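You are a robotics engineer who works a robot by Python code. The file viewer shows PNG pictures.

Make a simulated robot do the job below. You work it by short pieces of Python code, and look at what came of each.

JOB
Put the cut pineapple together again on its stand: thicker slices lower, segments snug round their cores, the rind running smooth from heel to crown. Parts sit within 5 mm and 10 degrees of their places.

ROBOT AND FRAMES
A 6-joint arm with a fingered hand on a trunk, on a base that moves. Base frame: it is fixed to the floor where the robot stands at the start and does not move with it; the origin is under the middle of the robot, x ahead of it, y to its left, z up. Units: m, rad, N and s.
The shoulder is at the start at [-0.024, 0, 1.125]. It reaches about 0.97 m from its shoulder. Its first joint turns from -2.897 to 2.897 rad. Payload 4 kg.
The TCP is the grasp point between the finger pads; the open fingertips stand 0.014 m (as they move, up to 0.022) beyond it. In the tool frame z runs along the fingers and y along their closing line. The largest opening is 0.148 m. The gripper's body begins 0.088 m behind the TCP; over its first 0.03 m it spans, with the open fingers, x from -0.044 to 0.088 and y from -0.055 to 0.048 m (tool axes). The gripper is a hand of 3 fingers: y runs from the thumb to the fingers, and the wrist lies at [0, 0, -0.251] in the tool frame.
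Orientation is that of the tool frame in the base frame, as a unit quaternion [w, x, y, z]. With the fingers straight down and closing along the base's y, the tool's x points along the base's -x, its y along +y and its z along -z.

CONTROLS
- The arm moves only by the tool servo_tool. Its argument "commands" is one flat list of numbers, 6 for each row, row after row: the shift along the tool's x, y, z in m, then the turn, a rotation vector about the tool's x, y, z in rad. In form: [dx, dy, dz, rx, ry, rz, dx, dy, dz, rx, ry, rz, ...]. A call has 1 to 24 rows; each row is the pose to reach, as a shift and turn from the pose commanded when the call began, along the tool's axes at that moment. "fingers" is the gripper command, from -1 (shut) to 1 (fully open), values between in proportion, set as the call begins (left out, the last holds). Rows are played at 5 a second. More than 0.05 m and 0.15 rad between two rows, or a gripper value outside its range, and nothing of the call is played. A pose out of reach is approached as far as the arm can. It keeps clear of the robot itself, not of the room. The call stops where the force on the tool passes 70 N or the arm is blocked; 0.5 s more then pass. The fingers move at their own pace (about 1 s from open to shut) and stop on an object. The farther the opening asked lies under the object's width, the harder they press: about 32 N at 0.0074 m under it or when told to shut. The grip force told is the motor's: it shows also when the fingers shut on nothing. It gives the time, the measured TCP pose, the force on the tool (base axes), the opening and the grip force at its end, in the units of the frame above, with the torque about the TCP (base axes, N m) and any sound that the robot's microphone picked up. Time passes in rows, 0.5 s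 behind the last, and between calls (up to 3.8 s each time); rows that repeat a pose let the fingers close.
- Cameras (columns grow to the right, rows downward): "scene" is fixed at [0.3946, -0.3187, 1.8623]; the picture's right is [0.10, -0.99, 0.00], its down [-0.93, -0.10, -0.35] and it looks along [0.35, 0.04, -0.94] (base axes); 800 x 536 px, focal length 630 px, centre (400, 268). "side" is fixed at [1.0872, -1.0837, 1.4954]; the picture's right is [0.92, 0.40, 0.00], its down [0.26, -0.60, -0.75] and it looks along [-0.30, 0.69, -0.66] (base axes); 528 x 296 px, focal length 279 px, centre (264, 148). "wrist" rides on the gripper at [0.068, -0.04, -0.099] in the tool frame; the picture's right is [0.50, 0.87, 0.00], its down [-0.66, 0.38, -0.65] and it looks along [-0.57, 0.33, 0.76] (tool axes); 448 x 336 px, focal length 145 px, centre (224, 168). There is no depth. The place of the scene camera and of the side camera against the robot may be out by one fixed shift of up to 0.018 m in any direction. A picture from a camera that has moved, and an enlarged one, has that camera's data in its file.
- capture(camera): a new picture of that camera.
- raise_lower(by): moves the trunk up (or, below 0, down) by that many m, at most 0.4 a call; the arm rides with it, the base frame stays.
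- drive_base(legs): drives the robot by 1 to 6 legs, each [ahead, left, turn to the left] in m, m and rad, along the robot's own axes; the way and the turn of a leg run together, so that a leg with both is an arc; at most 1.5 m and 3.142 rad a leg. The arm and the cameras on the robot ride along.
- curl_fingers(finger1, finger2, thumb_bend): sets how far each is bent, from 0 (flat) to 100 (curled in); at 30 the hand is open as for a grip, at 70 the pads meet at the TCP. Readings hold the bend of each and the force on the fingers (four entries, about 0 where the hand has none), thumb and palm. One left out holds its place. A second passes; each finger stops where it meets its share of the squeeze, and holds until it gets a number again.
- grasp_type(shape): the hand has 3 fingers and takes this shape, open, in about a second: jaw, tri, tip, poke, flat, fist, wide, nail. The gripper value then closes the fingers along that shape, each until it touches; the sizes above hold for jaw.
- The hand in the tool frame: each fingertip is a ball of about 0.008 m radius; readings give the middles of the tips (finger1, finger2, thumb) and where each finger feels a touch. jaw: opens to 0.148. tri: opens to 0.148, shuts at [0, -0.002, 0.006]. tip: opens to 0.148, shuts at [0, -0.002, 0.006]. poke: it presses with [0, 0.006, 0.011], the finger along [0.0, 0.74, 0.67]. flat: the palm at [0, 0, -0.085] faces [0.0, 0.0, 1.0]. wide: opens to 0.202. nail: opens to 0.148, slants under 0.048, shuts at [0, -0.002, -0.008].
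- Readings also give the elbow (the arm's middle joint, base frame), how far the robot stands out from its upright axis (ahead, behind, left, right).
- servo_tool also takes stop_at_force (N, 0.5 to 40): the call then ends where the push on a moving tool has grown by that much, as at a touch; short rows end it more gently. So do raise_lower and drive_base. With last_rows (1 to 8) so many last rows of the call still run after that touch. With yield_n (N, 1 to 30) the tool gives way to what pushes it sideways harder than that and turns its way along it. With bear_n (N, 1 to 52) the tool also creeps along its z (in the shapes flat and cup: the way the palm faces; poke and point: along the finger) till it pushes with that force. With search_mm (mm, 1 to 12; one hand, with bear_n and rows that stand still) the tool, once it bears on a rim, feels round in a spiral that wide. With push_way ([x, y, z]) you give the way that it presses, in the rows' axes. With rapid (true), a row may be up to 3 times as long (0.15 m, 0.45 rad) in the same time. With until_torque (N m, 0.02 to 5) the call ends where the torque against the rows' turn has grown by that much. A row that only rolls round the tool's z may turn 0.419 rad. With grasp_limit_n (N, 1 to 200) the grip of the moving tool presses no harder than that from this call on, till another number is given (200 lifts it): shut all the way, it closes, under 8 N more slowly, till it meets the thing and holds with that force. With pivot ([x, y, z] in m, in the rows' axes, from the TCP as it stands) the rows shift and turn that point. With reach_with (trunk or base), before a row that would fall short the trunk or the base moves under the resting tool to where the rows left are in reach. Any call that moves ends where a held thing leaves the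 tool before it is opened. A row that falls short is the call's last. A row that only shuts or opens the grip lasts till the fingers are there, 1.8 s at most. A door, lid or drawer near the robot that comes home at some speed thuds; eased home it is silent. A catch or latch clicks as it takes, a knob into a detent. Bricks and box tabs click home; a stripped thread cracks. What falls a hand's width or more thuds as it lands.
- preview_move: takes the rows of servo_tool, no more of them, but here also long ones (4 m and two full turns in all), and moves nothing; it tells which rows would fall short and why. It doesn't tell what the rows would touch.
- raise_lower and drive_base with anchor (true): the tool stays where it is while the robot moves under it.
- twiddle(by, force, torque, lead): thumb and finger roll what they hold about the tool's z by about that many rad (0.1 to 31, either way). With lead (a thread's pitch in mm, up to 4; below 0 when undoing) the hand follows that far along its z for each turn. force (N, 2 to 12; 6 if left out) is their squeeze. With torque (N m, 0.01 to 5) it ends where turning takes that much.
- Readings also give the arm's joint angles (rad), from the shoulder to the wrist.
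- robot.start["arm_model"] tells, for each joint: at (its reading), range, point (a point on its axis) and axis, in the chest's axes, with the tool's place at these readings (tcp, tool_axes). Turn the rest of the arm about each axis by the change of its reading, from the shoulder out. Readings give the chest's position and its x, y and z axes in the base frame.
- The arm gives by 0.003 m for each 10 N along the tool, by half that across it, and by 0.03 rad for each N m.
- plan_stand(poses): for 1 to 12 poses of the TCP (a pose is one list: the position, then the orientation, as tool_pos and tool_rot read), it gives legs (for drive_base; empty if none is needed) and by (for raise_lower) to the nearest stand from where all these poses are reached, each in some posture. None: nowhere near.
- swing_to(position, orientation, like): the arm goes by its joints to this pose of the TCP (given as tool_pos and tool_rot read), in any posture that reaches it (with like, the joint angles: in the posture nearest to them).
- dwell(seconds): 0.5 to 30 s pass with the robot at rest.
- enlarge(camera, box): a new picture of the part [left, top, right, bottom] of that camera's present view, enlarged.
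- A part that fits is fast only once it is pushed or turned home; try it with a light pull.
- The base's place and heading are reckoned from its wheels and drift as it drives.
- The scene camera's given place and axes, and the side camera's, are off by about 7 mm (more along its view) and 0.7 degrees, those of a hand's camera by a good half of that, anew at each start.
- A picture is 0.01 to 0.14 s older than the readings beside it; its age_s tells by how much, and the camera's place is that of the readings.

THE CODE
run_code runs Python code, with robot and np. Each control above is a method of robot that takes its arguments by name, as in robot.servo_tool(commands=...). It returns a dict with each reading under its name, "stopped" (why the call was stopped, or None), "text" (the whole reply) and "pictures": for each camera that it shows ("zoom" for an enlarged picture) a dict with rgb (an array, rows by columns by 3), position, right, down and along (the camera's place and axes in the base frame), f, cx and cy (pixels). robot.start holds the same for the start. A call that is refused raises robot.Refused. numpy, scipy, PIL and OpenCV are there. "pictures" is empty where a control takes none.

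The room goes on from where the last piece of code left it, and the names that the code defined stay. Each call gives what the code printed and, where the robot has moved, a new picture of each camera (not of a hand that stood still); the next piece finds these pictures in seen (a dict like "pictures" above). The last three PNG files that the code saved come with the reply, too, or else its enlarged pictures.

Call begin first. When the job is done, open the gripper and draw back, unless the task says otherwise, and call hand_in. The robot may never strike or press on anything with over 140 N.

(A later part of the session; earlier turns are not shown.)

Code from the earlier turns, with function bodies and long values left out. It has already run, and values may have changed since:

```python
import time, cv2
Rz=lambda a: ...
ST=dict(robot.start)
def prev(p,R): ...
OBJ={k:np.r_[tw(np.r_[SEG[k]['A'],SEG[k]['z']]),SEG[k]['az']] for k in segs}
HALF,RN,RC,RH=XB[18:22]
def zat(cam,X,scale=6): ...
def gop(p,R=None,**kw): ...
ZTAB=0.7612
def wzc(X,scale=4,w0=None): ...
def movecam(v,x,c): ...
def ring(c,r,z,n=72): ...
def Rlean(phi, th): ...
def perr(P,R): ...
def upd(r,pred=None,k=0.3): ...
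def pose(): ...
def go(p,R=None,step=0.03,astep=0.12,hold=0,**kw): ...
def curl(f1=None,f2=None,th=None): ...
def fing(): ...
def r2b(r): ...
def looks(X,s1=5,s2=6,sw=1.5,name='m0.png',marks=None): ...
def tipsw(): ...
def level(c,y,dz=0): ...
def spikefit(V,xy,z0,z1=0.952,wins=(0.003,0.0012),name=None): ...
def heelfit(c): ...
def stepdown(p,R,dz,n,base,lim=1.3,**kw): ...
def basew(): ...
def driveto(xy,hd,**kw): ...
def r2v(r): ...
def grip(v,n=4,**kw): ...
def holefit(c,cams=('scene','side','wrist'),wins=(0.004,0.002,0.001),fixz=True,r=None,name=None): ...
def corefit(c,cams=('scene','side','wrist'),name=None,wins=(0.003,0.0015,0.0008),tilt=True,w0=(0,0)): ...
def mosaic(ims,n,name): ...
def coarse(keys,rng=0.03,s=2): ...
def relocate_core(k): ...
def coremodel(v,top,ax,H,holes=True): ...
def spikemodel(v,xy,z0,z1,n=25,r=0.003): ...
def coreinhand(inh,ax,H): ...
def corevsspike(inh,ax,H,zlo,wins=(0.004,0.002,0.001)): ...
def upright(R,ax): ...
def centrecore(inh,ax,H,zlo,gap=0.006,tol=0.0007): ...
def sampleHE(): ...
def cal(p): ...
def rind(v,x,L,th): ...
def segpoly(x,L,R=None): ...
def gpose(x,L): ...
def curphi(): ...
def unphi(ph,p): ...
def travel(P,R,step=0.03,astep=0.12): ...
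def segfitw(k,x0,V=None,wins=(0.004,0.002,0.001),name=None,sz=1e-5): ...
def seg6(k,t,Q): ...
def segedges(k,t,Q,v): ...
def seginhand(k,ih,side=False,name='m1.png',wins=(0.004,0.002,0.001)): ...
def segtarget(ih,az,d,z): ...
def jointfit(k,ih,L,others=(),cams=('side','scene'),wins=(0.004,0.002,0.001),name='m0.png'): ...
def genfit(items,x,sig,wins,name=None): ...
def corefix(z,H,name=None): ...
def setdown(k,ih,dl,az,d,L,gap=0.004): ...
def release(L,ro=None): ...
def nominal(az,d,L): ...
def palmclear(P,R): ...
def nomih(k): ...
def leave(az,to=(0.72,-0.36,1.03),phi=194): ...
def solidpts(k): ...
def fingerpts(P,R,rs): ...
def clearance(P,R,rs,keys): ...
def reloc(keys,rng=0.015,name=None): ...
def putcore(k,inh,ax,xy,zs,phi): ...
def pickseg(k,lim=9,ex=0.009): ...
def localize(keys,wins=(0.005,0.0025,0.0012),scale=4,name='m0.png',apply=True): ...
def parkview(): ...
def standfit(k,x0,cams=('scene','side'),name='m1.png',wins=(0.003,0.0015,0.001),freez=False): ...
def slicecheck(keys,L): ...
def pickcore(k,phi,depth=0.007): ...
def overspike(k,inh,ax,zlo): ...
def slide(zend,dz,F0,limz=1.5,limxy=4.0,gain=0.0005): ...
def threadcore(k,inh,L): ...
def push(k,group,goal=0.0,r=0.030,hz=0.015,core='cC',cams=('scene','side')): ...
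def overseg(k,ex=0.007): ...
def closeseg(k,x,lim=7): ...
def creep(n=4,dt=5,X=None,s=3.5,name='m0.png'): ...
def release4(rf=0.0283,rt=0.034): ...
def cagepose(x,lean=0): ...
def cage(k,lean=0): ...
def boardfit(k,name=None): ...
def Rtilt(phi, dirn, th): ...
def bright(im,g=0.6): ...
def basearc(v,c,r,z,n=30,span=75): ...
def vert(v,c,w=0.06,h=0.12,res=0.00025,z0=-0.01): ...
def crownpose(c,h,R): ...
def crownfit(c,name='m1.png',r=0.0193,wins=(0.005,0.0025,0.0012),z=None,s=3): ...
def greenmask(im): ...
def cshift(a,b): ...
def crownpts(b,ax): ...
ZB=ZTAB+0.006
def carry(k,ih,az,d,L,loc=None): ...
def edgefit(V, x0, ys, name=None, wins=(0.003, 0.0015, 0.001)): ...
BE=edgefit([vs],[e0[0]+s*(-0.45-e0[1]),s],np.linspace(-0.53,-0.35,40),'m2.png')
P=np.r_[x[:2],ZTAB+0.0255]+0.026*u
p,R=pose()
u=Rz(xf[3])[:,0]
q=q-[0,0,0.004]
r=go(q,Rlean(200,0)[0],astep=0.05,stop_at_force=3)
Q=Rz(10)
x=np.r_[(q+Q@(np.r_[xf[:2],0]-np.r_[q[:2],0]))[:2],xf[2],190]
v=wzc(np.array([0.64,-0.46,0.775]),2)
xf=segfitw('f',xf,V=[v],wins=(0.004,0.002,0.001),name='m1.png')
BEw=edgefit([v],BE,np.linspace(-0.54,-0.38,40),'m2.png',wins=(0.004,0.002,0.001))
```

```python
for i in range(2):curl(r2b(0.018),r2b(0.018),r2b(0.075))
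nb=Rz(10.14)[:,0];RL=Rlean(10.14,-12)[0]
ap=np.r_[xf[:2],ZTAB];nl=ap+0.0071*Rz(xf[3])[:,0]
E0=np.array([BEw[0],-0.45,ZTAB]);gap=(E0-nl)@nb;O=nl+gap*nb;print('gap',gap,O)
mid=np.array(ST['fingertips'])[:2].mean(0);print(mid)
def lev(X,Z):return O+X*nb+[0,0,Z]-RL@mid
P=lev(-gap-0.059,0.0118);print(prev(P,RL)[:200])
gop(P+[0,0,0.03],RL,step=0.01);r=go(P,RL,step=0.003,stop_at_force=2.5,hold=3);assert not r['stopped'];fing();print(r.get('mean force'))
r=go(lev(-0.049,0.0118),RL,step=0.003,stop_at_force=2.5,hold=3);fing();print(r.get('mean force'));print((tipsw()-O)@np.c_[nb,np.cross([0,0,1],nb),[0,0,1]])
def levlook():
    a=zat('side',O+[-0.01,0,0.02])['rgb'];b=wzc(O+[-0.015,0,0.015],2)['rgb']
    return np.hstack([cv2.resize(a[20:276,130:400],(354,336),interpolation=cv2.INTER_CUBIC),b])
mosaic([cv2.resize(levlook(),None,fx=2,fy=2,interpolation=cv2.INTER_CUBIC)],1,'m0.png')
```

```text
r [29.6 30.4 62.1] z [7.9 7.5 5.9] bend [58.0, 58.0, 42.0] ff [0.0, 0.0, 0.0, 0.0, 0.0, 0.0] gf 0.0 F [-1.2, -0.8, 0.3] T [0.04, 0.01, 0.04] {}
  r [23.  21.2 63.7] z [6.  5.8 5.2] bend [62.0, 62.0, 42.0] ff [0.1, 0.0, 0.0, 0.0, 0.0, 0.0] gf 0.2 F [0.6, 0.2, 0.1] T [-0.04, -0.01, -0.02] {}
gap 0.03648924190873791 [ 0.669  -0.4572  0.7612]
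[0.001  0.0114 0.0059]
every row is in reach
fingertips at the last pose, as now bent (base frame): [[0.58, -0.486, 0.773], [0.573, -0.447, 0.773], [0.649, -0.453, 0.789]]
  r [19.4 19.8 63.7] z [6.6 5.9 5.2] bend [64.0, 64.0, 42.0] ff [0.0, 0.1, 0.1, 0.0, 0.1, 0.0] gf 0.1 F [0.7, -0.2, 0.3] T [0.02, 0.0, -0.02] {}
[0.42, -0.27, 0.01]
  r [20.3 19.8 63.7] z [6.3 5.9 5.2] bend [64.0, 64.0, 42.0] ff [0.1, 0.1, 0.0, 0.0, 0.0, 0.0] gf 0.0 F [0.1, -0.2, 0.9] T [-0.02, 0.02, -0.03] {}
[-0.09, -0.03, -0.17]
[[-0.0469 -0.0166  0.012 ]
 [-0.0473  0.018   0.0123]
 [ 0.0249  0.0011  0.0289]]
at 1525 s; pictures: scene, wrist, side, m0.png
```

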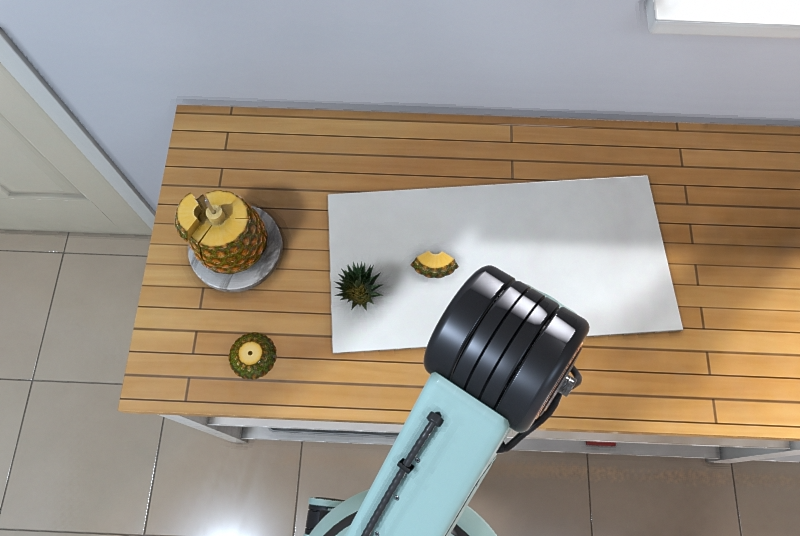

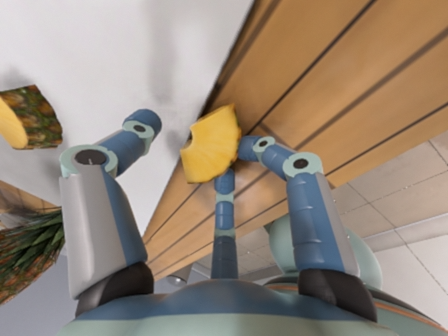

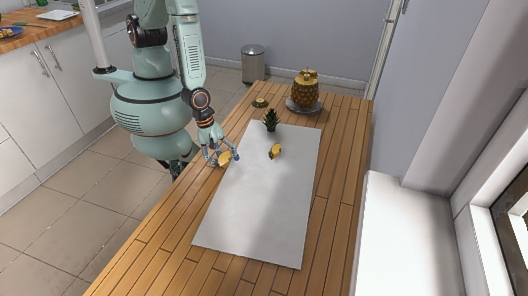

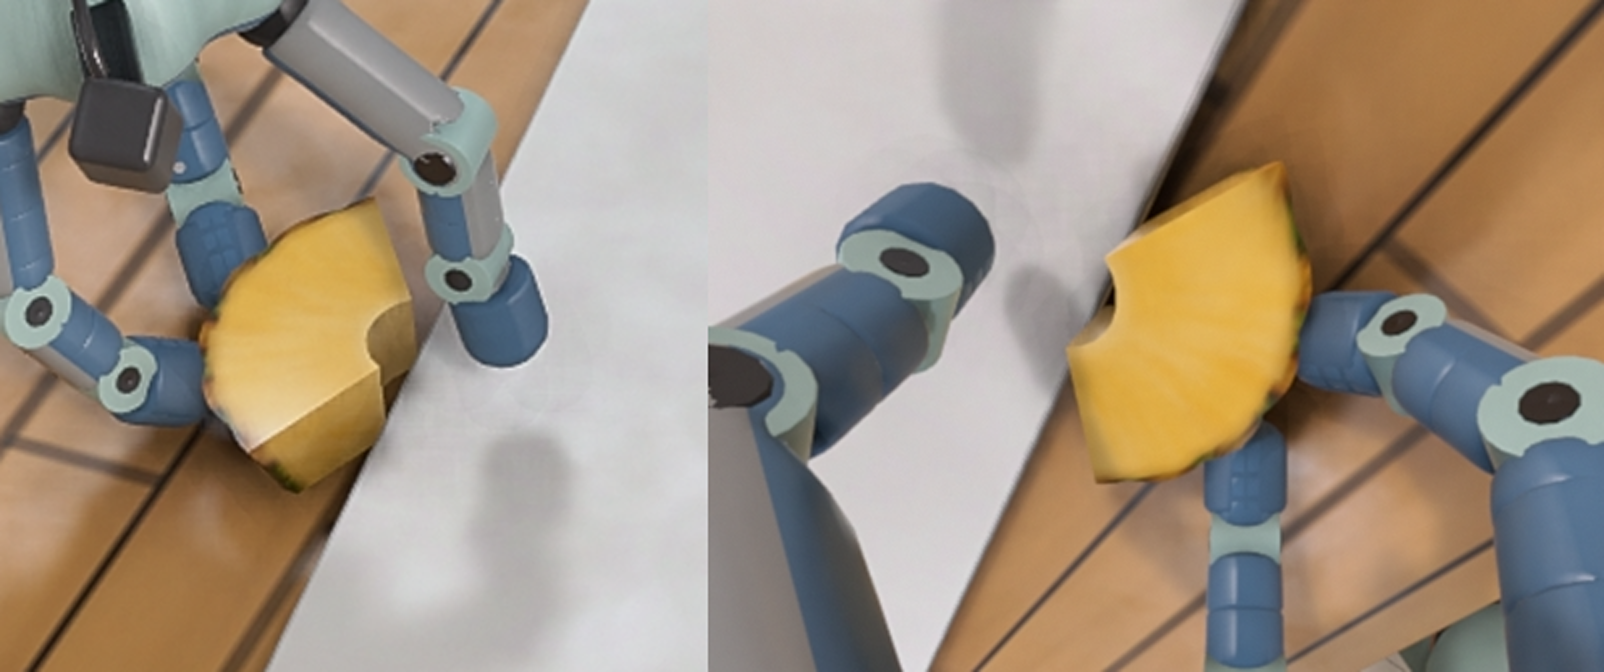

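```python
curl(None,None,22);curl(None,None,22)
mid=np.array(ST['fingertips'])[:2].mean(0);mid[0]=0;print(mid)
ims=[]
for X,Z in((-0.045,0.0118),(-0.042,0.012),(-0.039,0.0124),(-0.036,0.0128),(-0.033,0.0135),(-0.031,0.015)):
    r=go(lev(X,Z),RL,step=0.0015,hold=3,stop_at_force=5);print(X,Z,r.get('mean force'),r['finger forces'][:2]);ims.append(levlook())
    if r['stopped'] or np.linalg.norm(r['mean force'])>3.5:break
mosaic(ims,2,'m0.png')
```

```text
r [20.3 19.8 69.8] z [6.3 5.9 7.3] bend [64.0, 64.0, 42.0] ff [0.1, 0.0, 0.0, 0.0, 0.0, 0.0] gf 0.2 F [0.0, -0.6, -0.4] T [-0.01, 0.0, 0.0] {}
  r [20.3 19.8 77.6] z [6.3 5.9 5.7] bend [64.0, 64.0, 36.0] ff [0.0, 0.1, 0.0, 0.0, 0.1, 0.0] gf 0.1 F [-0.3, -0.6, -0.2] T [-0.04, 0.01, 0.01] {}
[0.     0.0102 0.0061]
-0.045 0.0118 [-0.85, -0.12, 0.07] [0.0, 0.8]
-0.042 0.012 [-1.44, 0.06, 0.16] [0.5, 1.0]
-0.039 0.0124 [-2.36, -0.28, 0.37] [1.1, 1.0]
-0.036 0.0128 [-3.82, -0.36, 0.95] [1.7, 1.5]
at 1533 s; pictures: scene, wrist, side, m0.png
```

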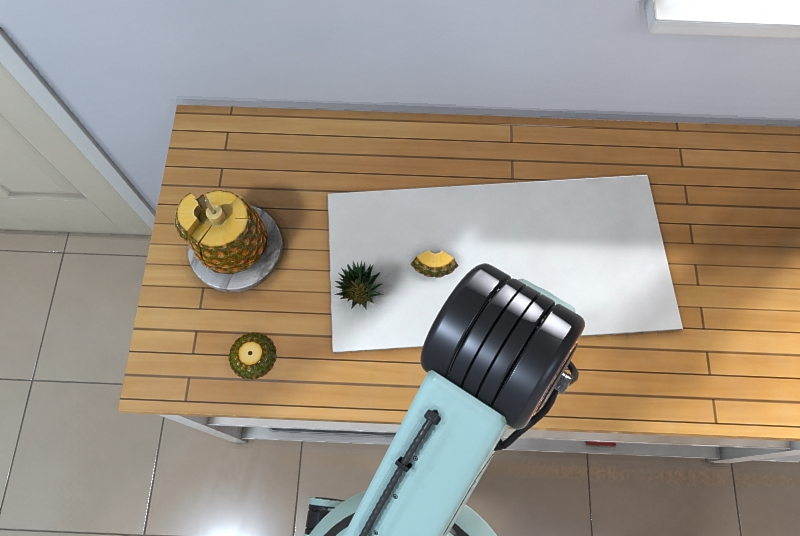

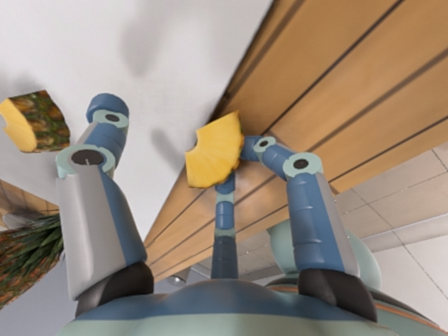

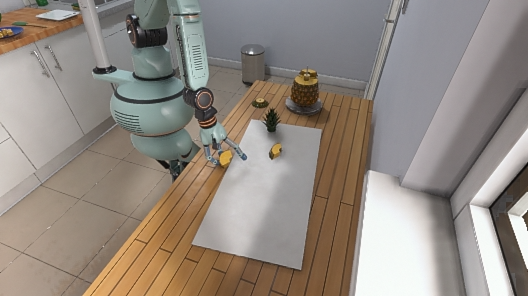

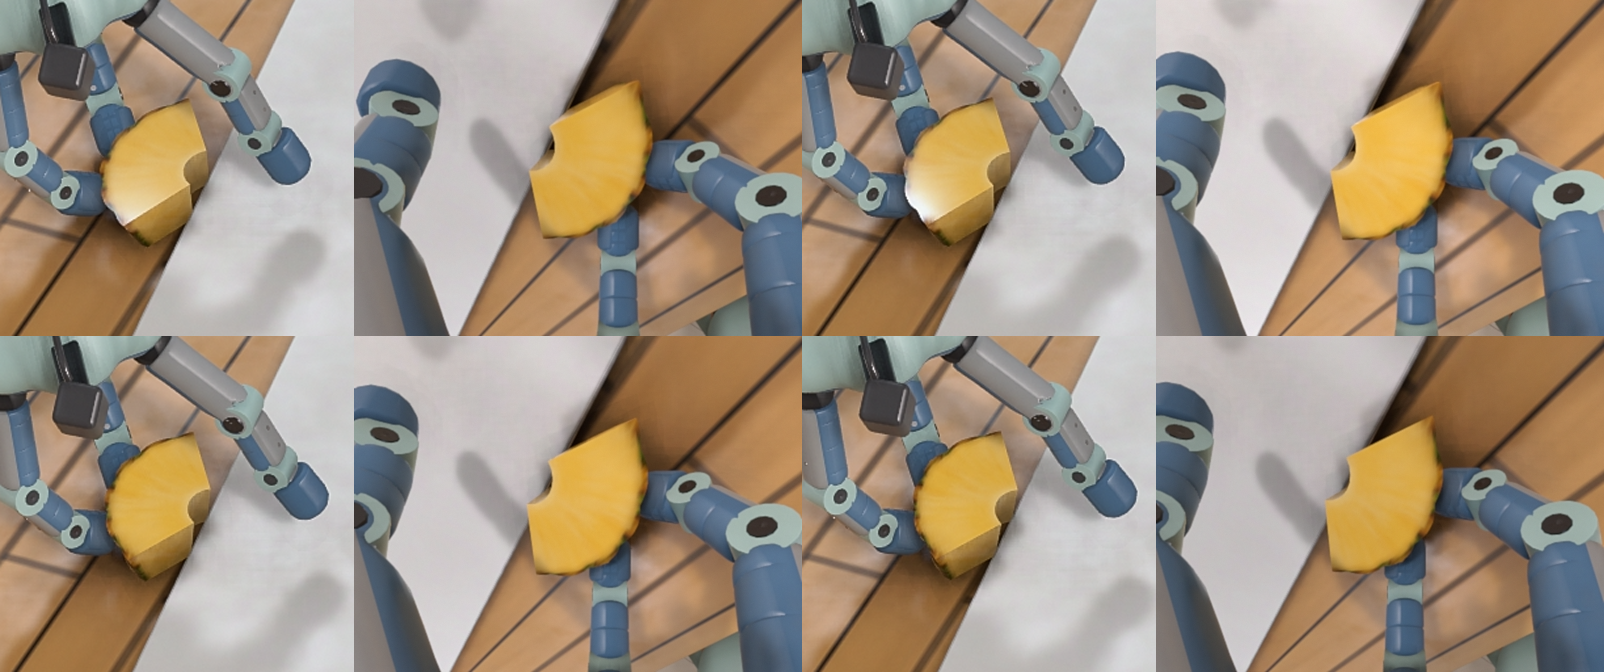

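```python
rad=0.0372;ang=10.7;ims=[]
def arcstep(da,Fw=1.5,rmin=0.028):
    global rad,ang
    ang+=da;a=np.radians(ang);X,Z=-rad*np.cos(a),0.006+rad*np.sin(a)
    r=go(lev(X,Z),RL,step=0.0015,hold=4,stop_at_force=5);F=np.array(r.get('mean force',r['wrist_force']))
    er=-np.cos(a)*nb+np.sin(a)*np.array([0,0,1.]);et=np.sin(a)*nb+np.cos(a)*np.array([0,0,1.])
    print('ang %.0f rad %.4f X %.4f Z %.4f Fr %.1f Ft %.1f'%(ang,rad,X,Z,F@er,F@et),r['finger forces'][:2]);ims.append(levlook())
    rad=max(rmin,rad+np.clip((F@er-Fw)*0.0005,-0.001,0.001));return not r['stopped']
for i in range(6):
    if not arcstep(5):break
mosaic(ims,2,'m0.png')
```

```text
ang 16 rad 0.0372 X -0.0358 Z 0.0161 Fr 2.3 Ft -0.1 [1.5, 1.0]
ang 21 rad 0.0376 X -0.0352 Z 0.0193 Fr 2.2 Ft -0.2 [1.1, 1.0]
ang 26 rad 0.0380 X -0.0342 Z 0.0225 Fr 2.0 Ft 0.2 [1.0, 0.8]
ang 31 rad 0.0382 X -0.0329 Z 0.0255 Fr 1.0 Ft -0.3 [0.9, 0.9]
ang 36 rad 0.0380 X -0.0308 Z 0.0282 Fr 3.4 Ft -0.2 [1.3, 1.8]
ang 41 rad 0.0389 X -0.0295 Z 0.0314 Fr 1.1 Ft -0.1 [0.8, 0.6]
at 1543 s; pictures: scene, wrist, side, m0.png
```

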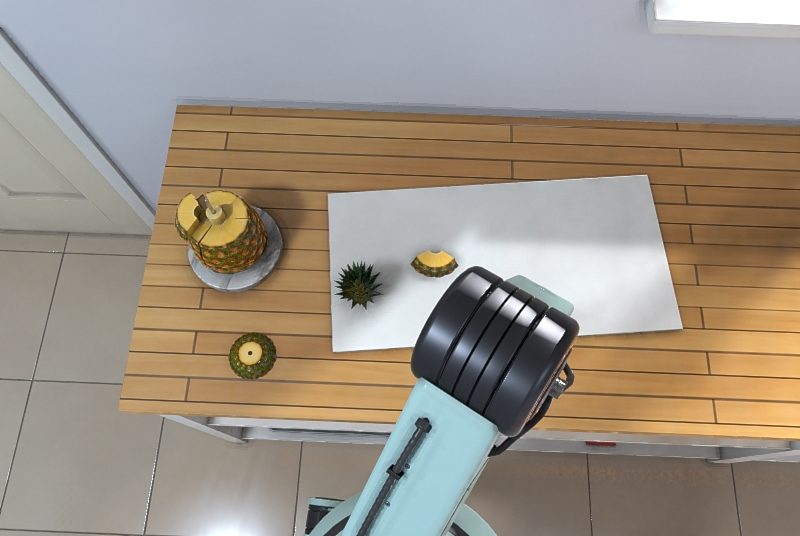

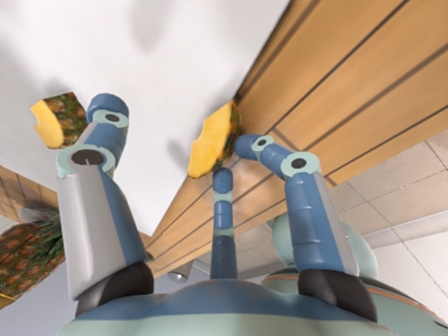

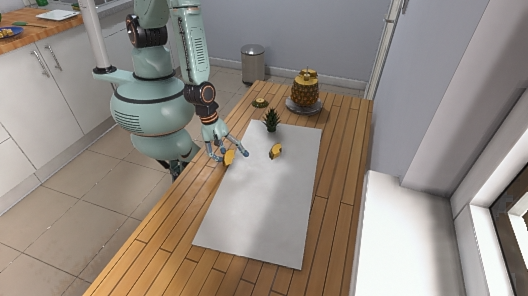

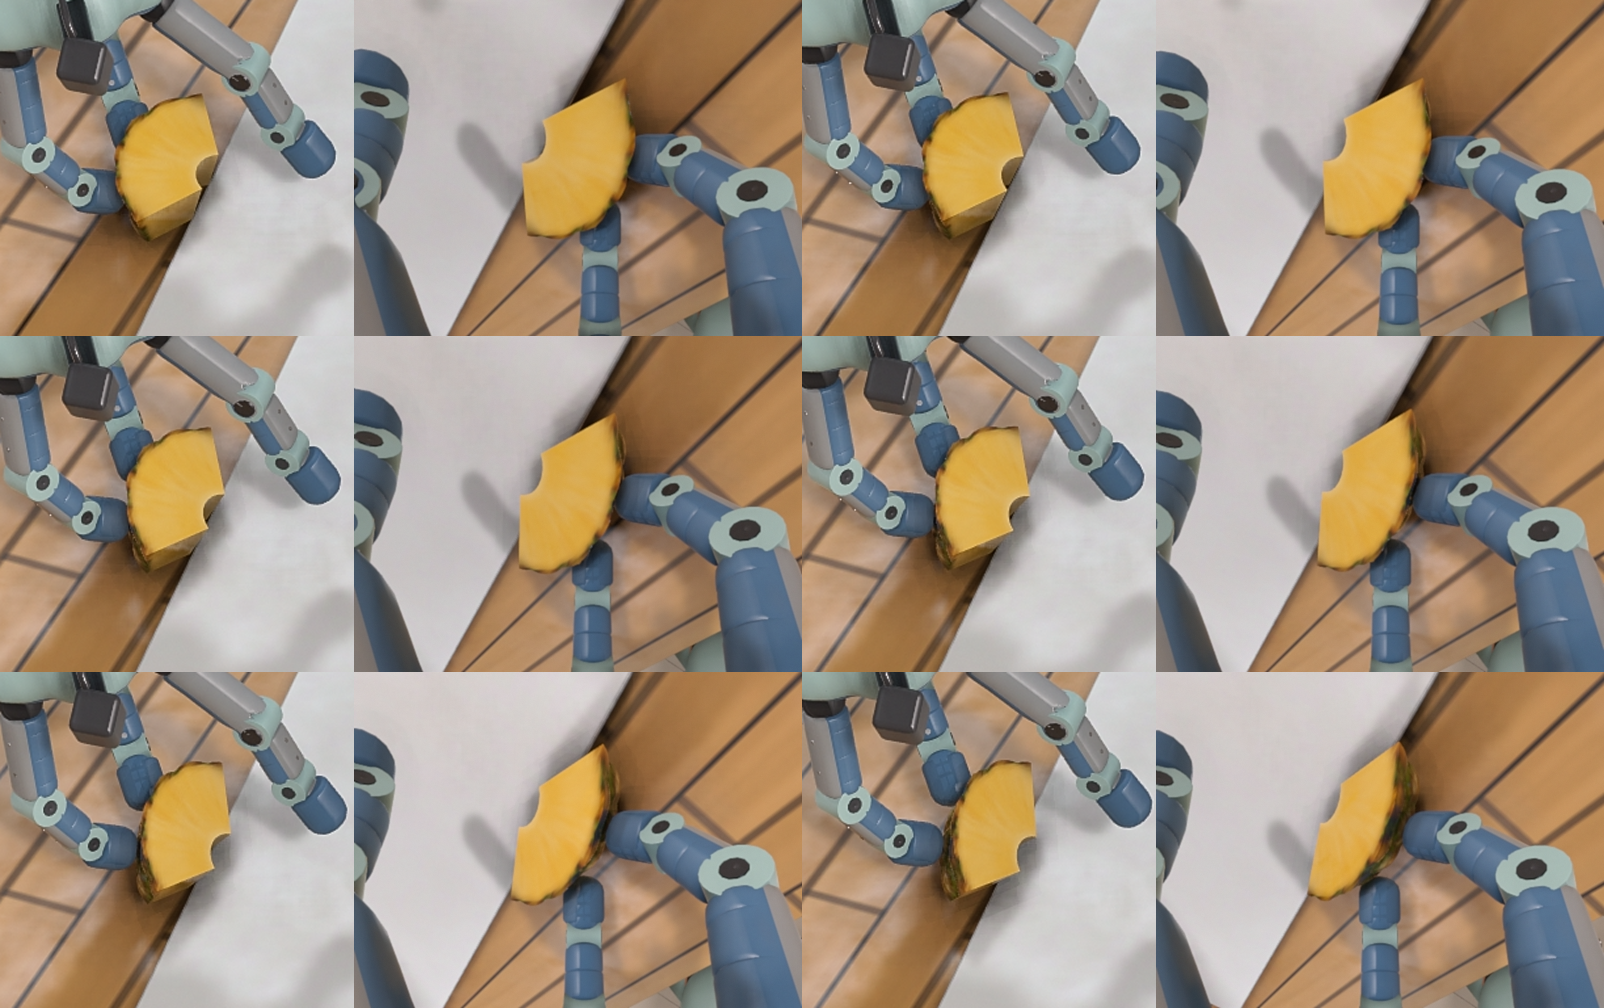

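```python
ims=[]
for i in range(6):
    if not arcstep(5.5,Fw=1.0,rmin=0.033):break
mosaic(ims,2,'m0.png')
```

```text
ang 46 rad 0.0387 X -0.0268 Z 0.0339 Fr 3.1 Ft -0.4 [1.4, 2.0]
STOPPED: stopped in row 4: the held thing left the tool; the commanded pose is now the measured one
ang 52 rad 0.0397 X -0.0246 Z 0.0372 Fr 0.1 Ft 0.2 [0.2, 0.3]
at 1546 s; pictures: scene, wrist, side, m0.png
```

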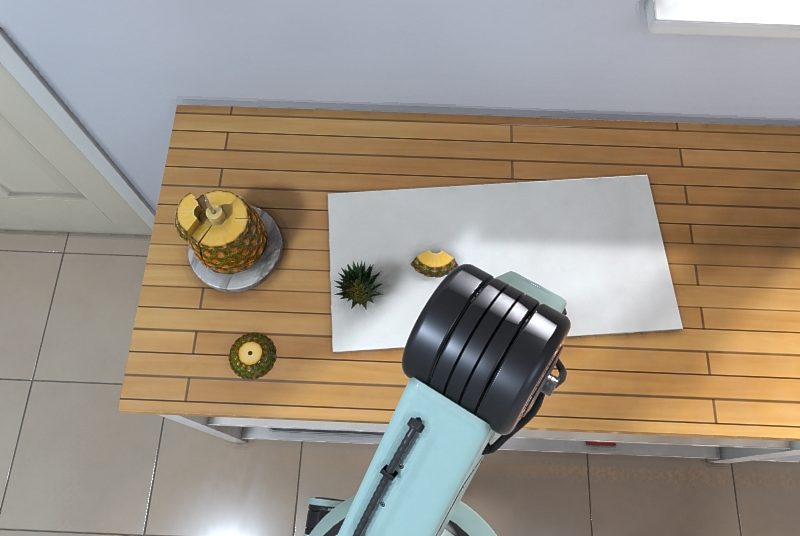

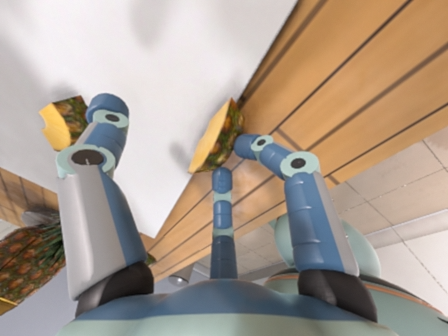

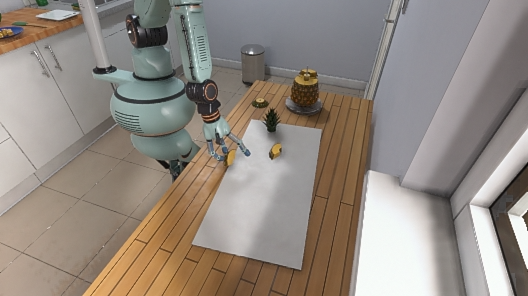

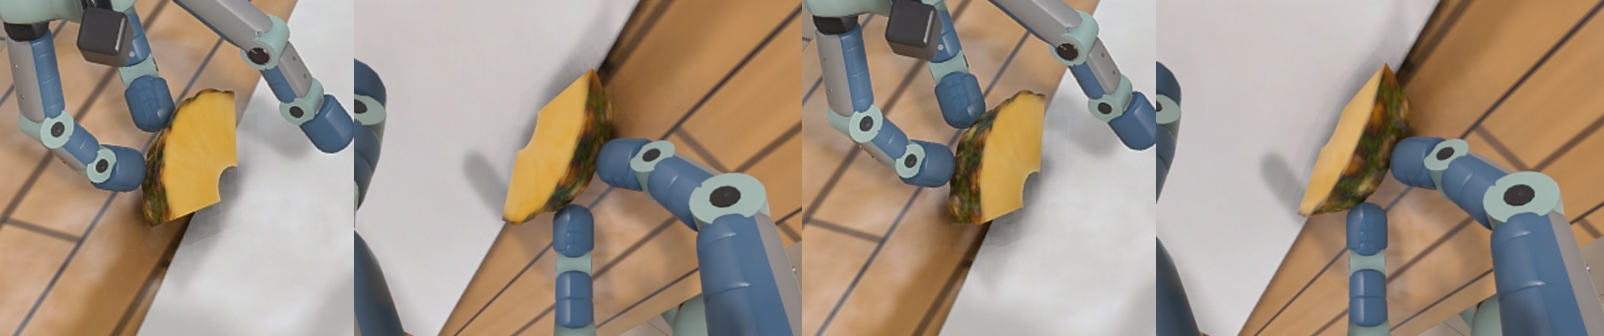

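```python
print((tipsw()-O)@np.c_[nb,np.cross([0,0,1],nb),[0,0,1]])
ims=[levlook()]
for X,Z in((-0.022,0.0375),(-0.019,0.038),(-0.016,0.0385),(-0.013,0.039),(-0.010,0.0395)):
    r=go(lev(X,Z),RL,step=0.0012,hold=4,stop_at_force=4);print(X,Z,r.get('mean force'),r['finger forces'][:2]);ims.append(levlook())
    if (r['stopped'] and 'left the tool' not in r['stopped']) or np.linalg.norm(r.get('mean force',[0]))>2.5:break
mosaic(ims,2,'m0.png')
```

```text
[[-0.022  -0.0159  0.0358]
 [-0.021   0.0191  0.0356]
 [ 0.0701  0.0006  0.0587]]
-0.022 0.0375 [-0.11, -0.14, 0.1] [0.0, 0.1]
-0.019 0.038 [-0.06, -0.25, -0.24] [0.1, 0.0]
-0.016 0.0385 [0.07, -0.24, -0.06] [0.0, 0.0]
-0.013 0.039 [-0.2, 0.2, -0.01] [0.2, 0.1]
-0.01 0.0395 [0.04, 0.09, 0.11] [0.0, 0.1]
at 1553 s; pictures: scene, wrist, side, m0.png
```

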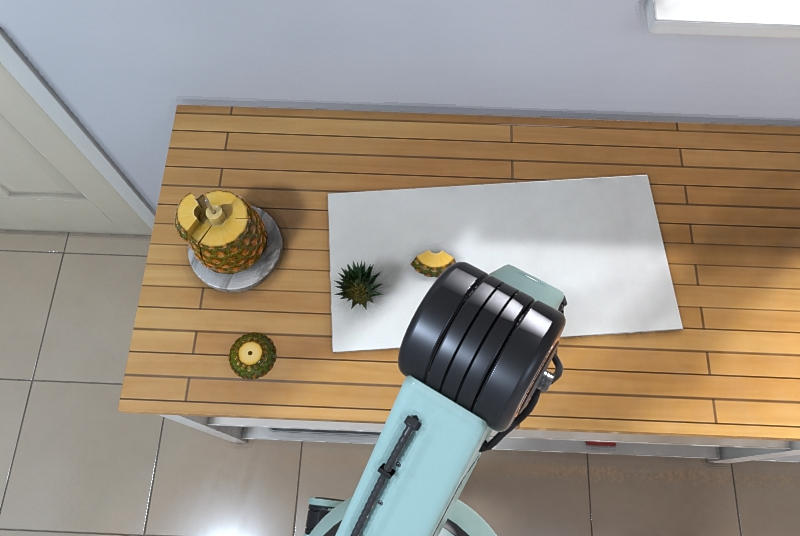

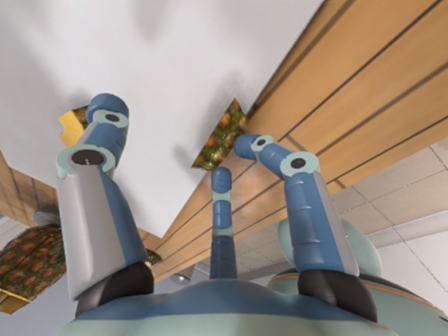

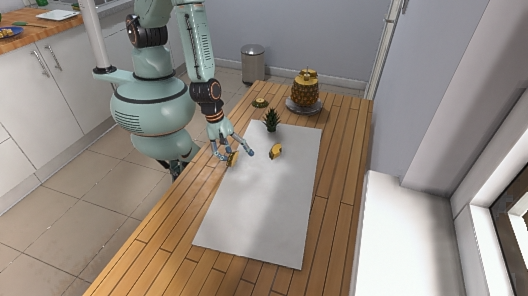

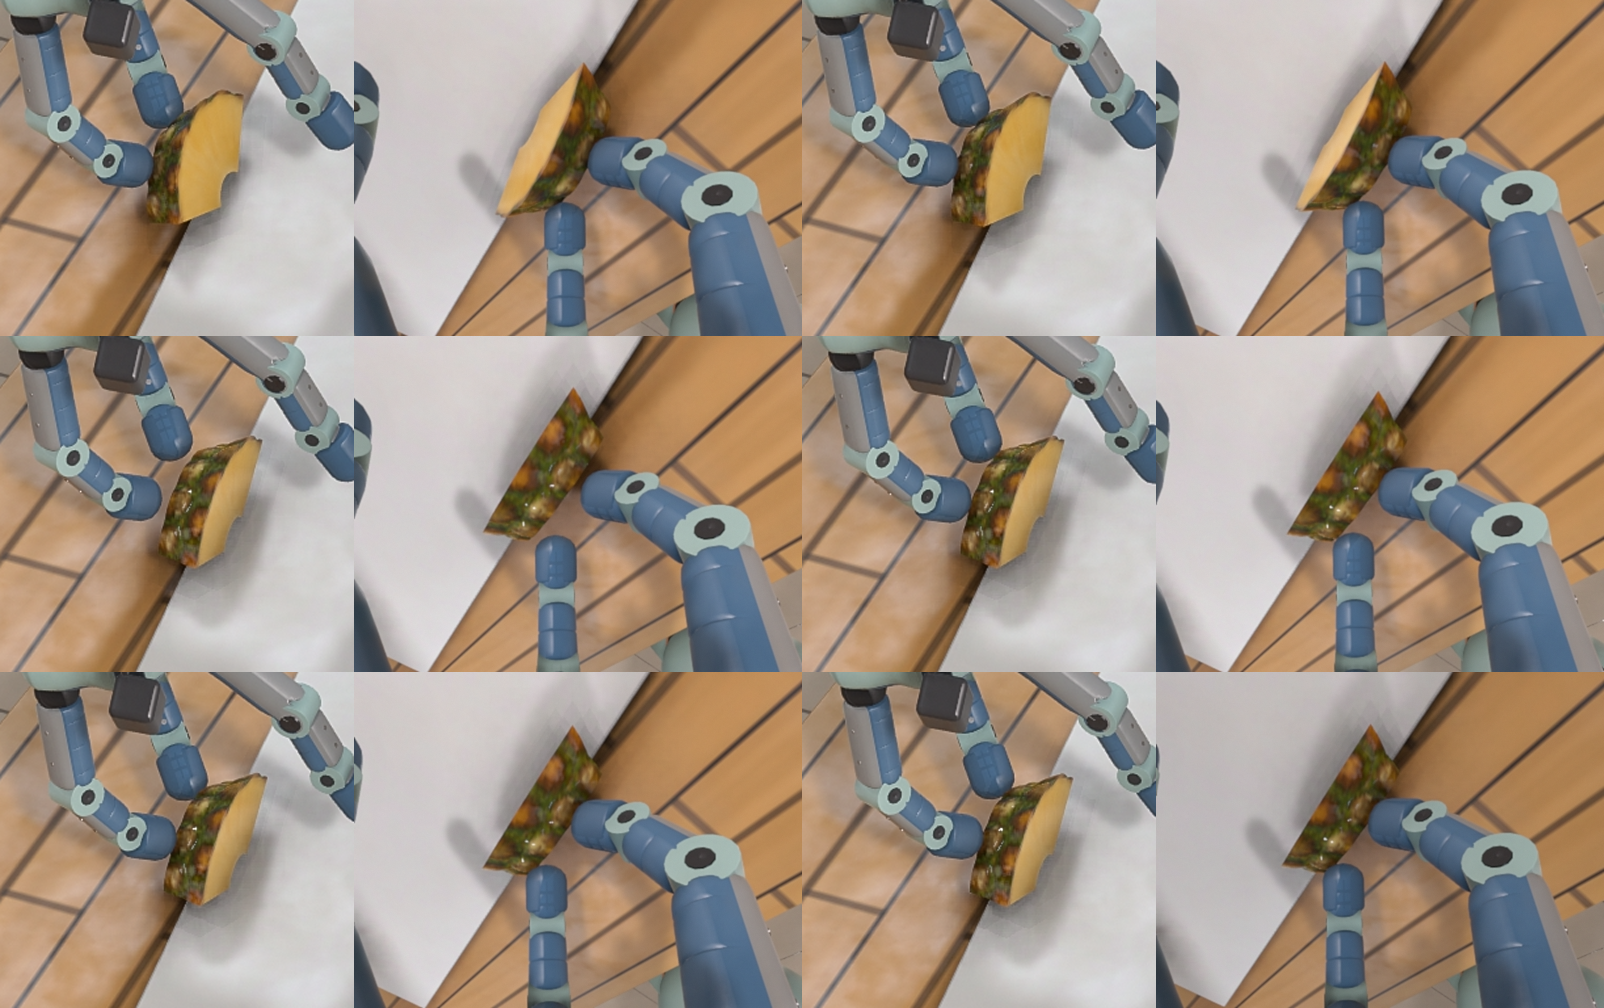

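```python
ims=[]
go(lev(-0.014,0.039),RL,step=0.002);go(lev(-0.015,0.027),RL,step=0.003)
for X,Z in((-0.006,0.026),(-0.002,0.031),(0.002,0.036),(0.006,0.040),(0.011,0.043),(0.016,0.045)):
    r=go(lev(X,Z),RL,step=0.0025,hold=3,stop_at_force=4);print(X,Z,r.get('mean force'),r['finger forces'][:2]);ims.append(levlook())
    if (r['stopped'] and 'left the tool' not in r['stopped']) or np.linalg.norm(r.get('mean force',[0]))>2.5:break
mosaic(ims,2,'m0.png')
```

```text
-0.006 0.026 [-0.06, 0.11, 0.29] [0.1, 0.0]
-0.002 0.031 [-0.52, 0.19, 0.27] [0.0, 0.1]
0.002 0.036 [0.12, -0.24, 0.08] [0.0, 0.1]
0.006 0.04 [-0.37, -0.02, 0.23] [0.0, 0.1]
0.011 0.043 [-0.1, -0.01, -0.17] [0.0, 0.0]
0.016 0.045 [-0.17, -0.21, 0.24] [0.2, 0.2]
at 1564 s; pictures: scene, wrist, side, m0.png
```

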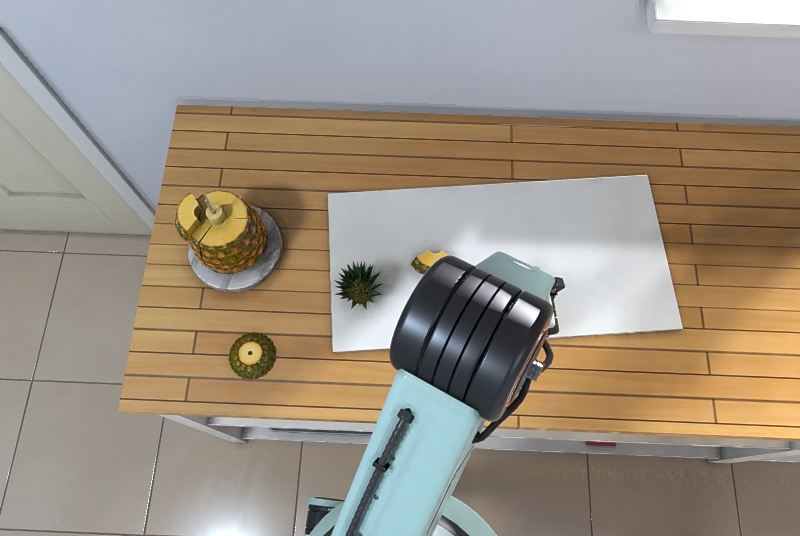

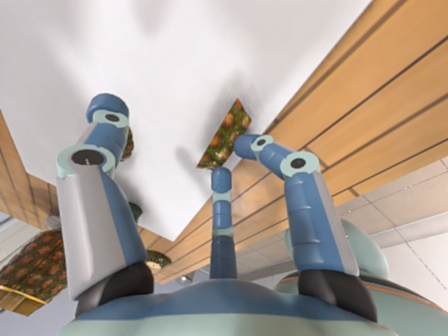

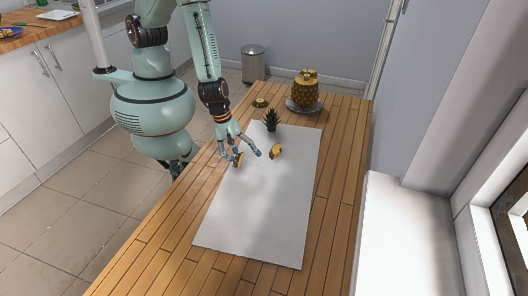

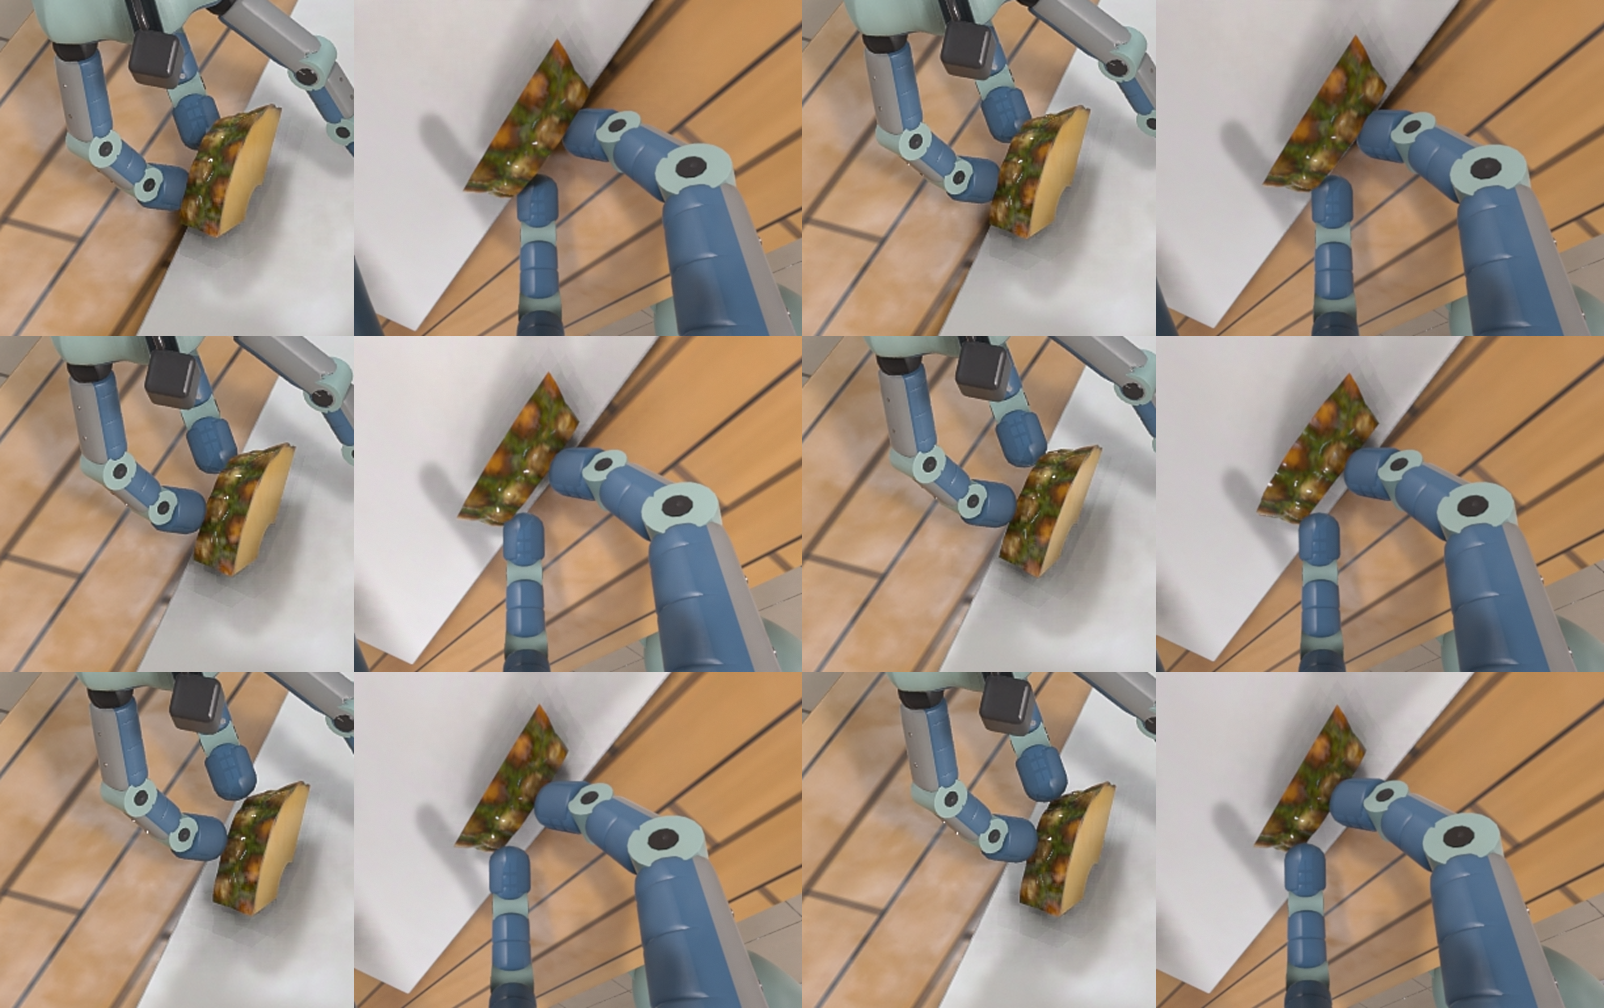

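```python
go(lev(0.010,0.047),RL,step=0.003);go(lev(0.008,0.085),RL,step=0.01)
travel(O+0.035*nb+[0,0,0.085],Rlean(10.14,-8)[0]);grip(r2v(0.04),5,grasp_limit_n=10)
def archT(x):
    n=Rz(x[2])[:,0];ex=np.array([0,0,1.]);ez=-n;Q=np.c_[ex,np.cross(ez,ex),ez]   # segment frame, origin at the apex of the small face
    return np.r_[x[:2],ZB-0.0071]-0.022*n,Q
def archpts(x,both=True):
    t,Q=archT(x);P=[];T=[]
    for z,Rr in((-0.022,0.0508),)+(((0,0.0405),) if both else ()):
        a=np.radians(np.linspace(-55,55,26));P.append(np.c_[Rr*np.cos(a),Rr*np.sin(a),np.full(26,z)]);T.append(np.c_[-np.sin(a),np.cos(a),0*a])
    if not both:
        for sg in(-1,1):
            d=np.array([np.cos(np.radians(HALF)),sg*np.sin(np.radians(HALF)),0]);P.append(np.linspace(0.016,0.047,12)[:,None]*d+[0,0,-0.022]);T.append(np.tile(d,(12,1)))
        a=np.radians(np.linspace(-50,50,10));P.append(np.c_[RN*np.cos(a),RN*np.sin(a),np.full(10,-0.022)]);T.append(np.c_[-np.sin(a),np.cos(a),0*a])
    return np.vstack(P)@Q.T+t,np.vstack(T)@Q.T
x0=np.r_[(O+0.0445*nb)[:2],10.14];c=np.r_[x0[:2],ZB+0.02]
vs=zat('side',c);vw=wzc(c,2.5)
xa,info=genfit([(vs,lambda x:archpts(x,False),True),(vw,lambda x:archpts(x,True),False)],x0,[0.004,0.004,4],(0.005,0.003,0.0015,0.001),'m1.png');print(xa,xa-x0,info)
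```

```text
r [39.  39.2 40.2] z [5.6 6.6 5.9] bend [53.0, 53.0, 53.0] ff [0.1, 0.0, 0.0, 0.0, 0.0, 0.0] gf 0.1 F [-0.1, 0.2, 0.3] T [0.0, 0.0, 0.0] {}
[ 0.7122 -0.4481 10.2421] [-0.0006  0.0012  0.1021] n [60, 52] med 0.49 inl 0.94
at 1569 s; pictures: scene, wrist, side, m1.png
```

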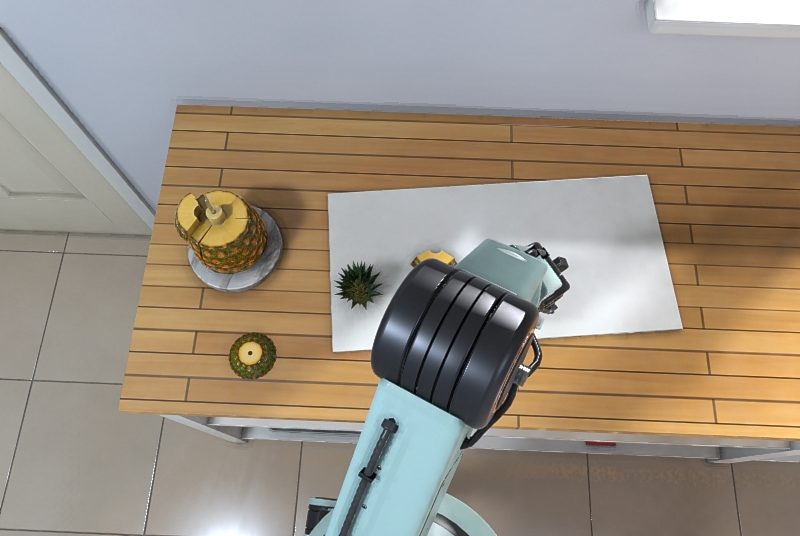

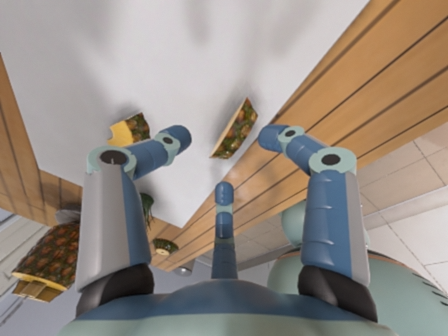

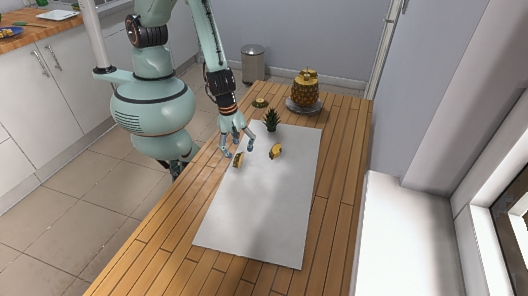

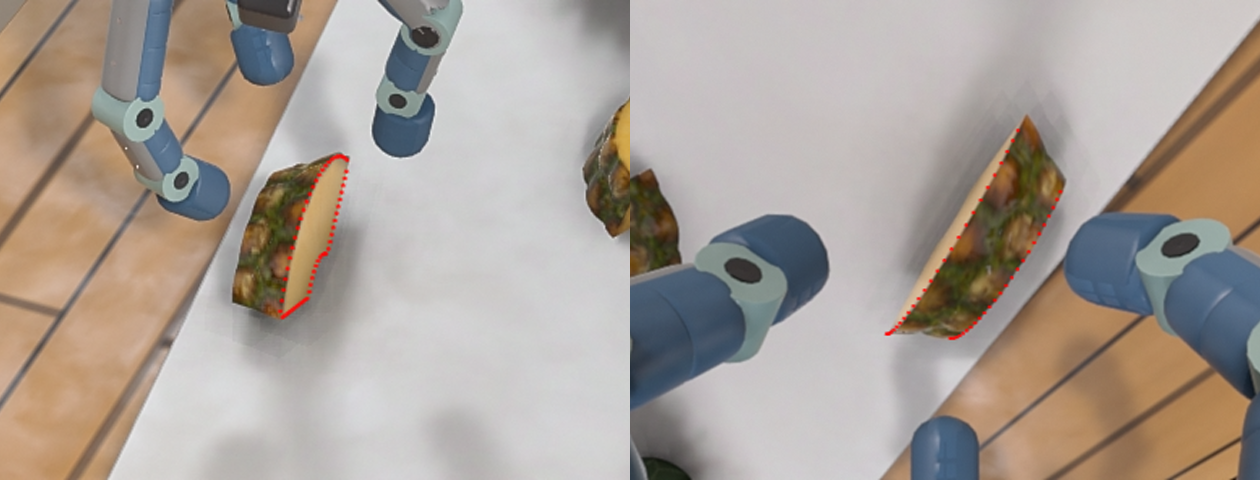

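```python
C=np.r_[xa[:2],ZB];nb=Rz(xa[2])[:,0];Rp=Rlean(xa[2],-8)[0]
P=C-0.0178*nb+[0,0,0.0208]-0.006*Rp[:,2]
grip(r2v(0.034),4);go(P+[0,0,0.04],Rp,step=0.01)
r=go(P,Rp,step=0.004,stop_at_force=2.5);assert not r['stopped'];fing()
O=C-0.01*nb;ims=[levlook()]
grip(r2v(0.0295),4,grasp_limit_n=4);grip(r2v(0.018),8,grasp_limit_n=4);ims.append(levlook());print(ST.get('mean force'))
print((tipsw()-C)@np.c_[nb,np.cross([0,0,1],nb),[0,0,1]])
mosaic(ims,2,'m0.png')
```

```text
r [33.  34.4 34.6] z [5.7 5.9 5.8] bend [56.0, 56.0, 56.0] ff [0.0, 0.0, 0.1, 0.0, 0.0, 0.0] gf 0.0 F [0.1, -0.1, 0.0] T [0.05, -0.01, 0.0] {}
  r [33.  34.4 34.6] z [5.7 5.9 5.8] bend [56.0, 56.0, 56.0] ff [0.0, 0.1, 0.0, 0.0, 0.0, 0.1] gf 0.2 F [0.3, 0.0, -0.3] T [0.01, 0.01, 0.03] {}
  r [28.3 29.8 30.2] z [5.8 5.5 5.5] bend [59.0, 59.0, 58.0] ff [0.1, 0.0, 0.1, 0.0, 0.1, 0.1] gf 0.0 F [0.0, -0.5, -0.8] T [-0.03, 0.0, 0.03] {}
  r [19.1 19.4 23.4] z [5.4 4.7 6.5] bend [65.0, 65.0, 62.0] ff [2.2, 2.0, 0.0, 0.1, 4.2, 0.0] gf 4.1 F [-0.5, 0.1, -0.7] T [-0.02, 0.0, 0.0] {'touch': [[0.0154, 0.0041, 0.0057], [-0.0162, 0.0037, 0.0062], [-0.0003, -0.0174, 0.0047]]}
[-0.14, 0.25, 0.13]
[[-0.0307 -0.015   0.0222]
 [-0.0303  0.0175  0.023 ]
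 [ 0.0031  0.0012  0.0256]]
at 1577 s; pictures: scene, wrist, side, m0.png
```

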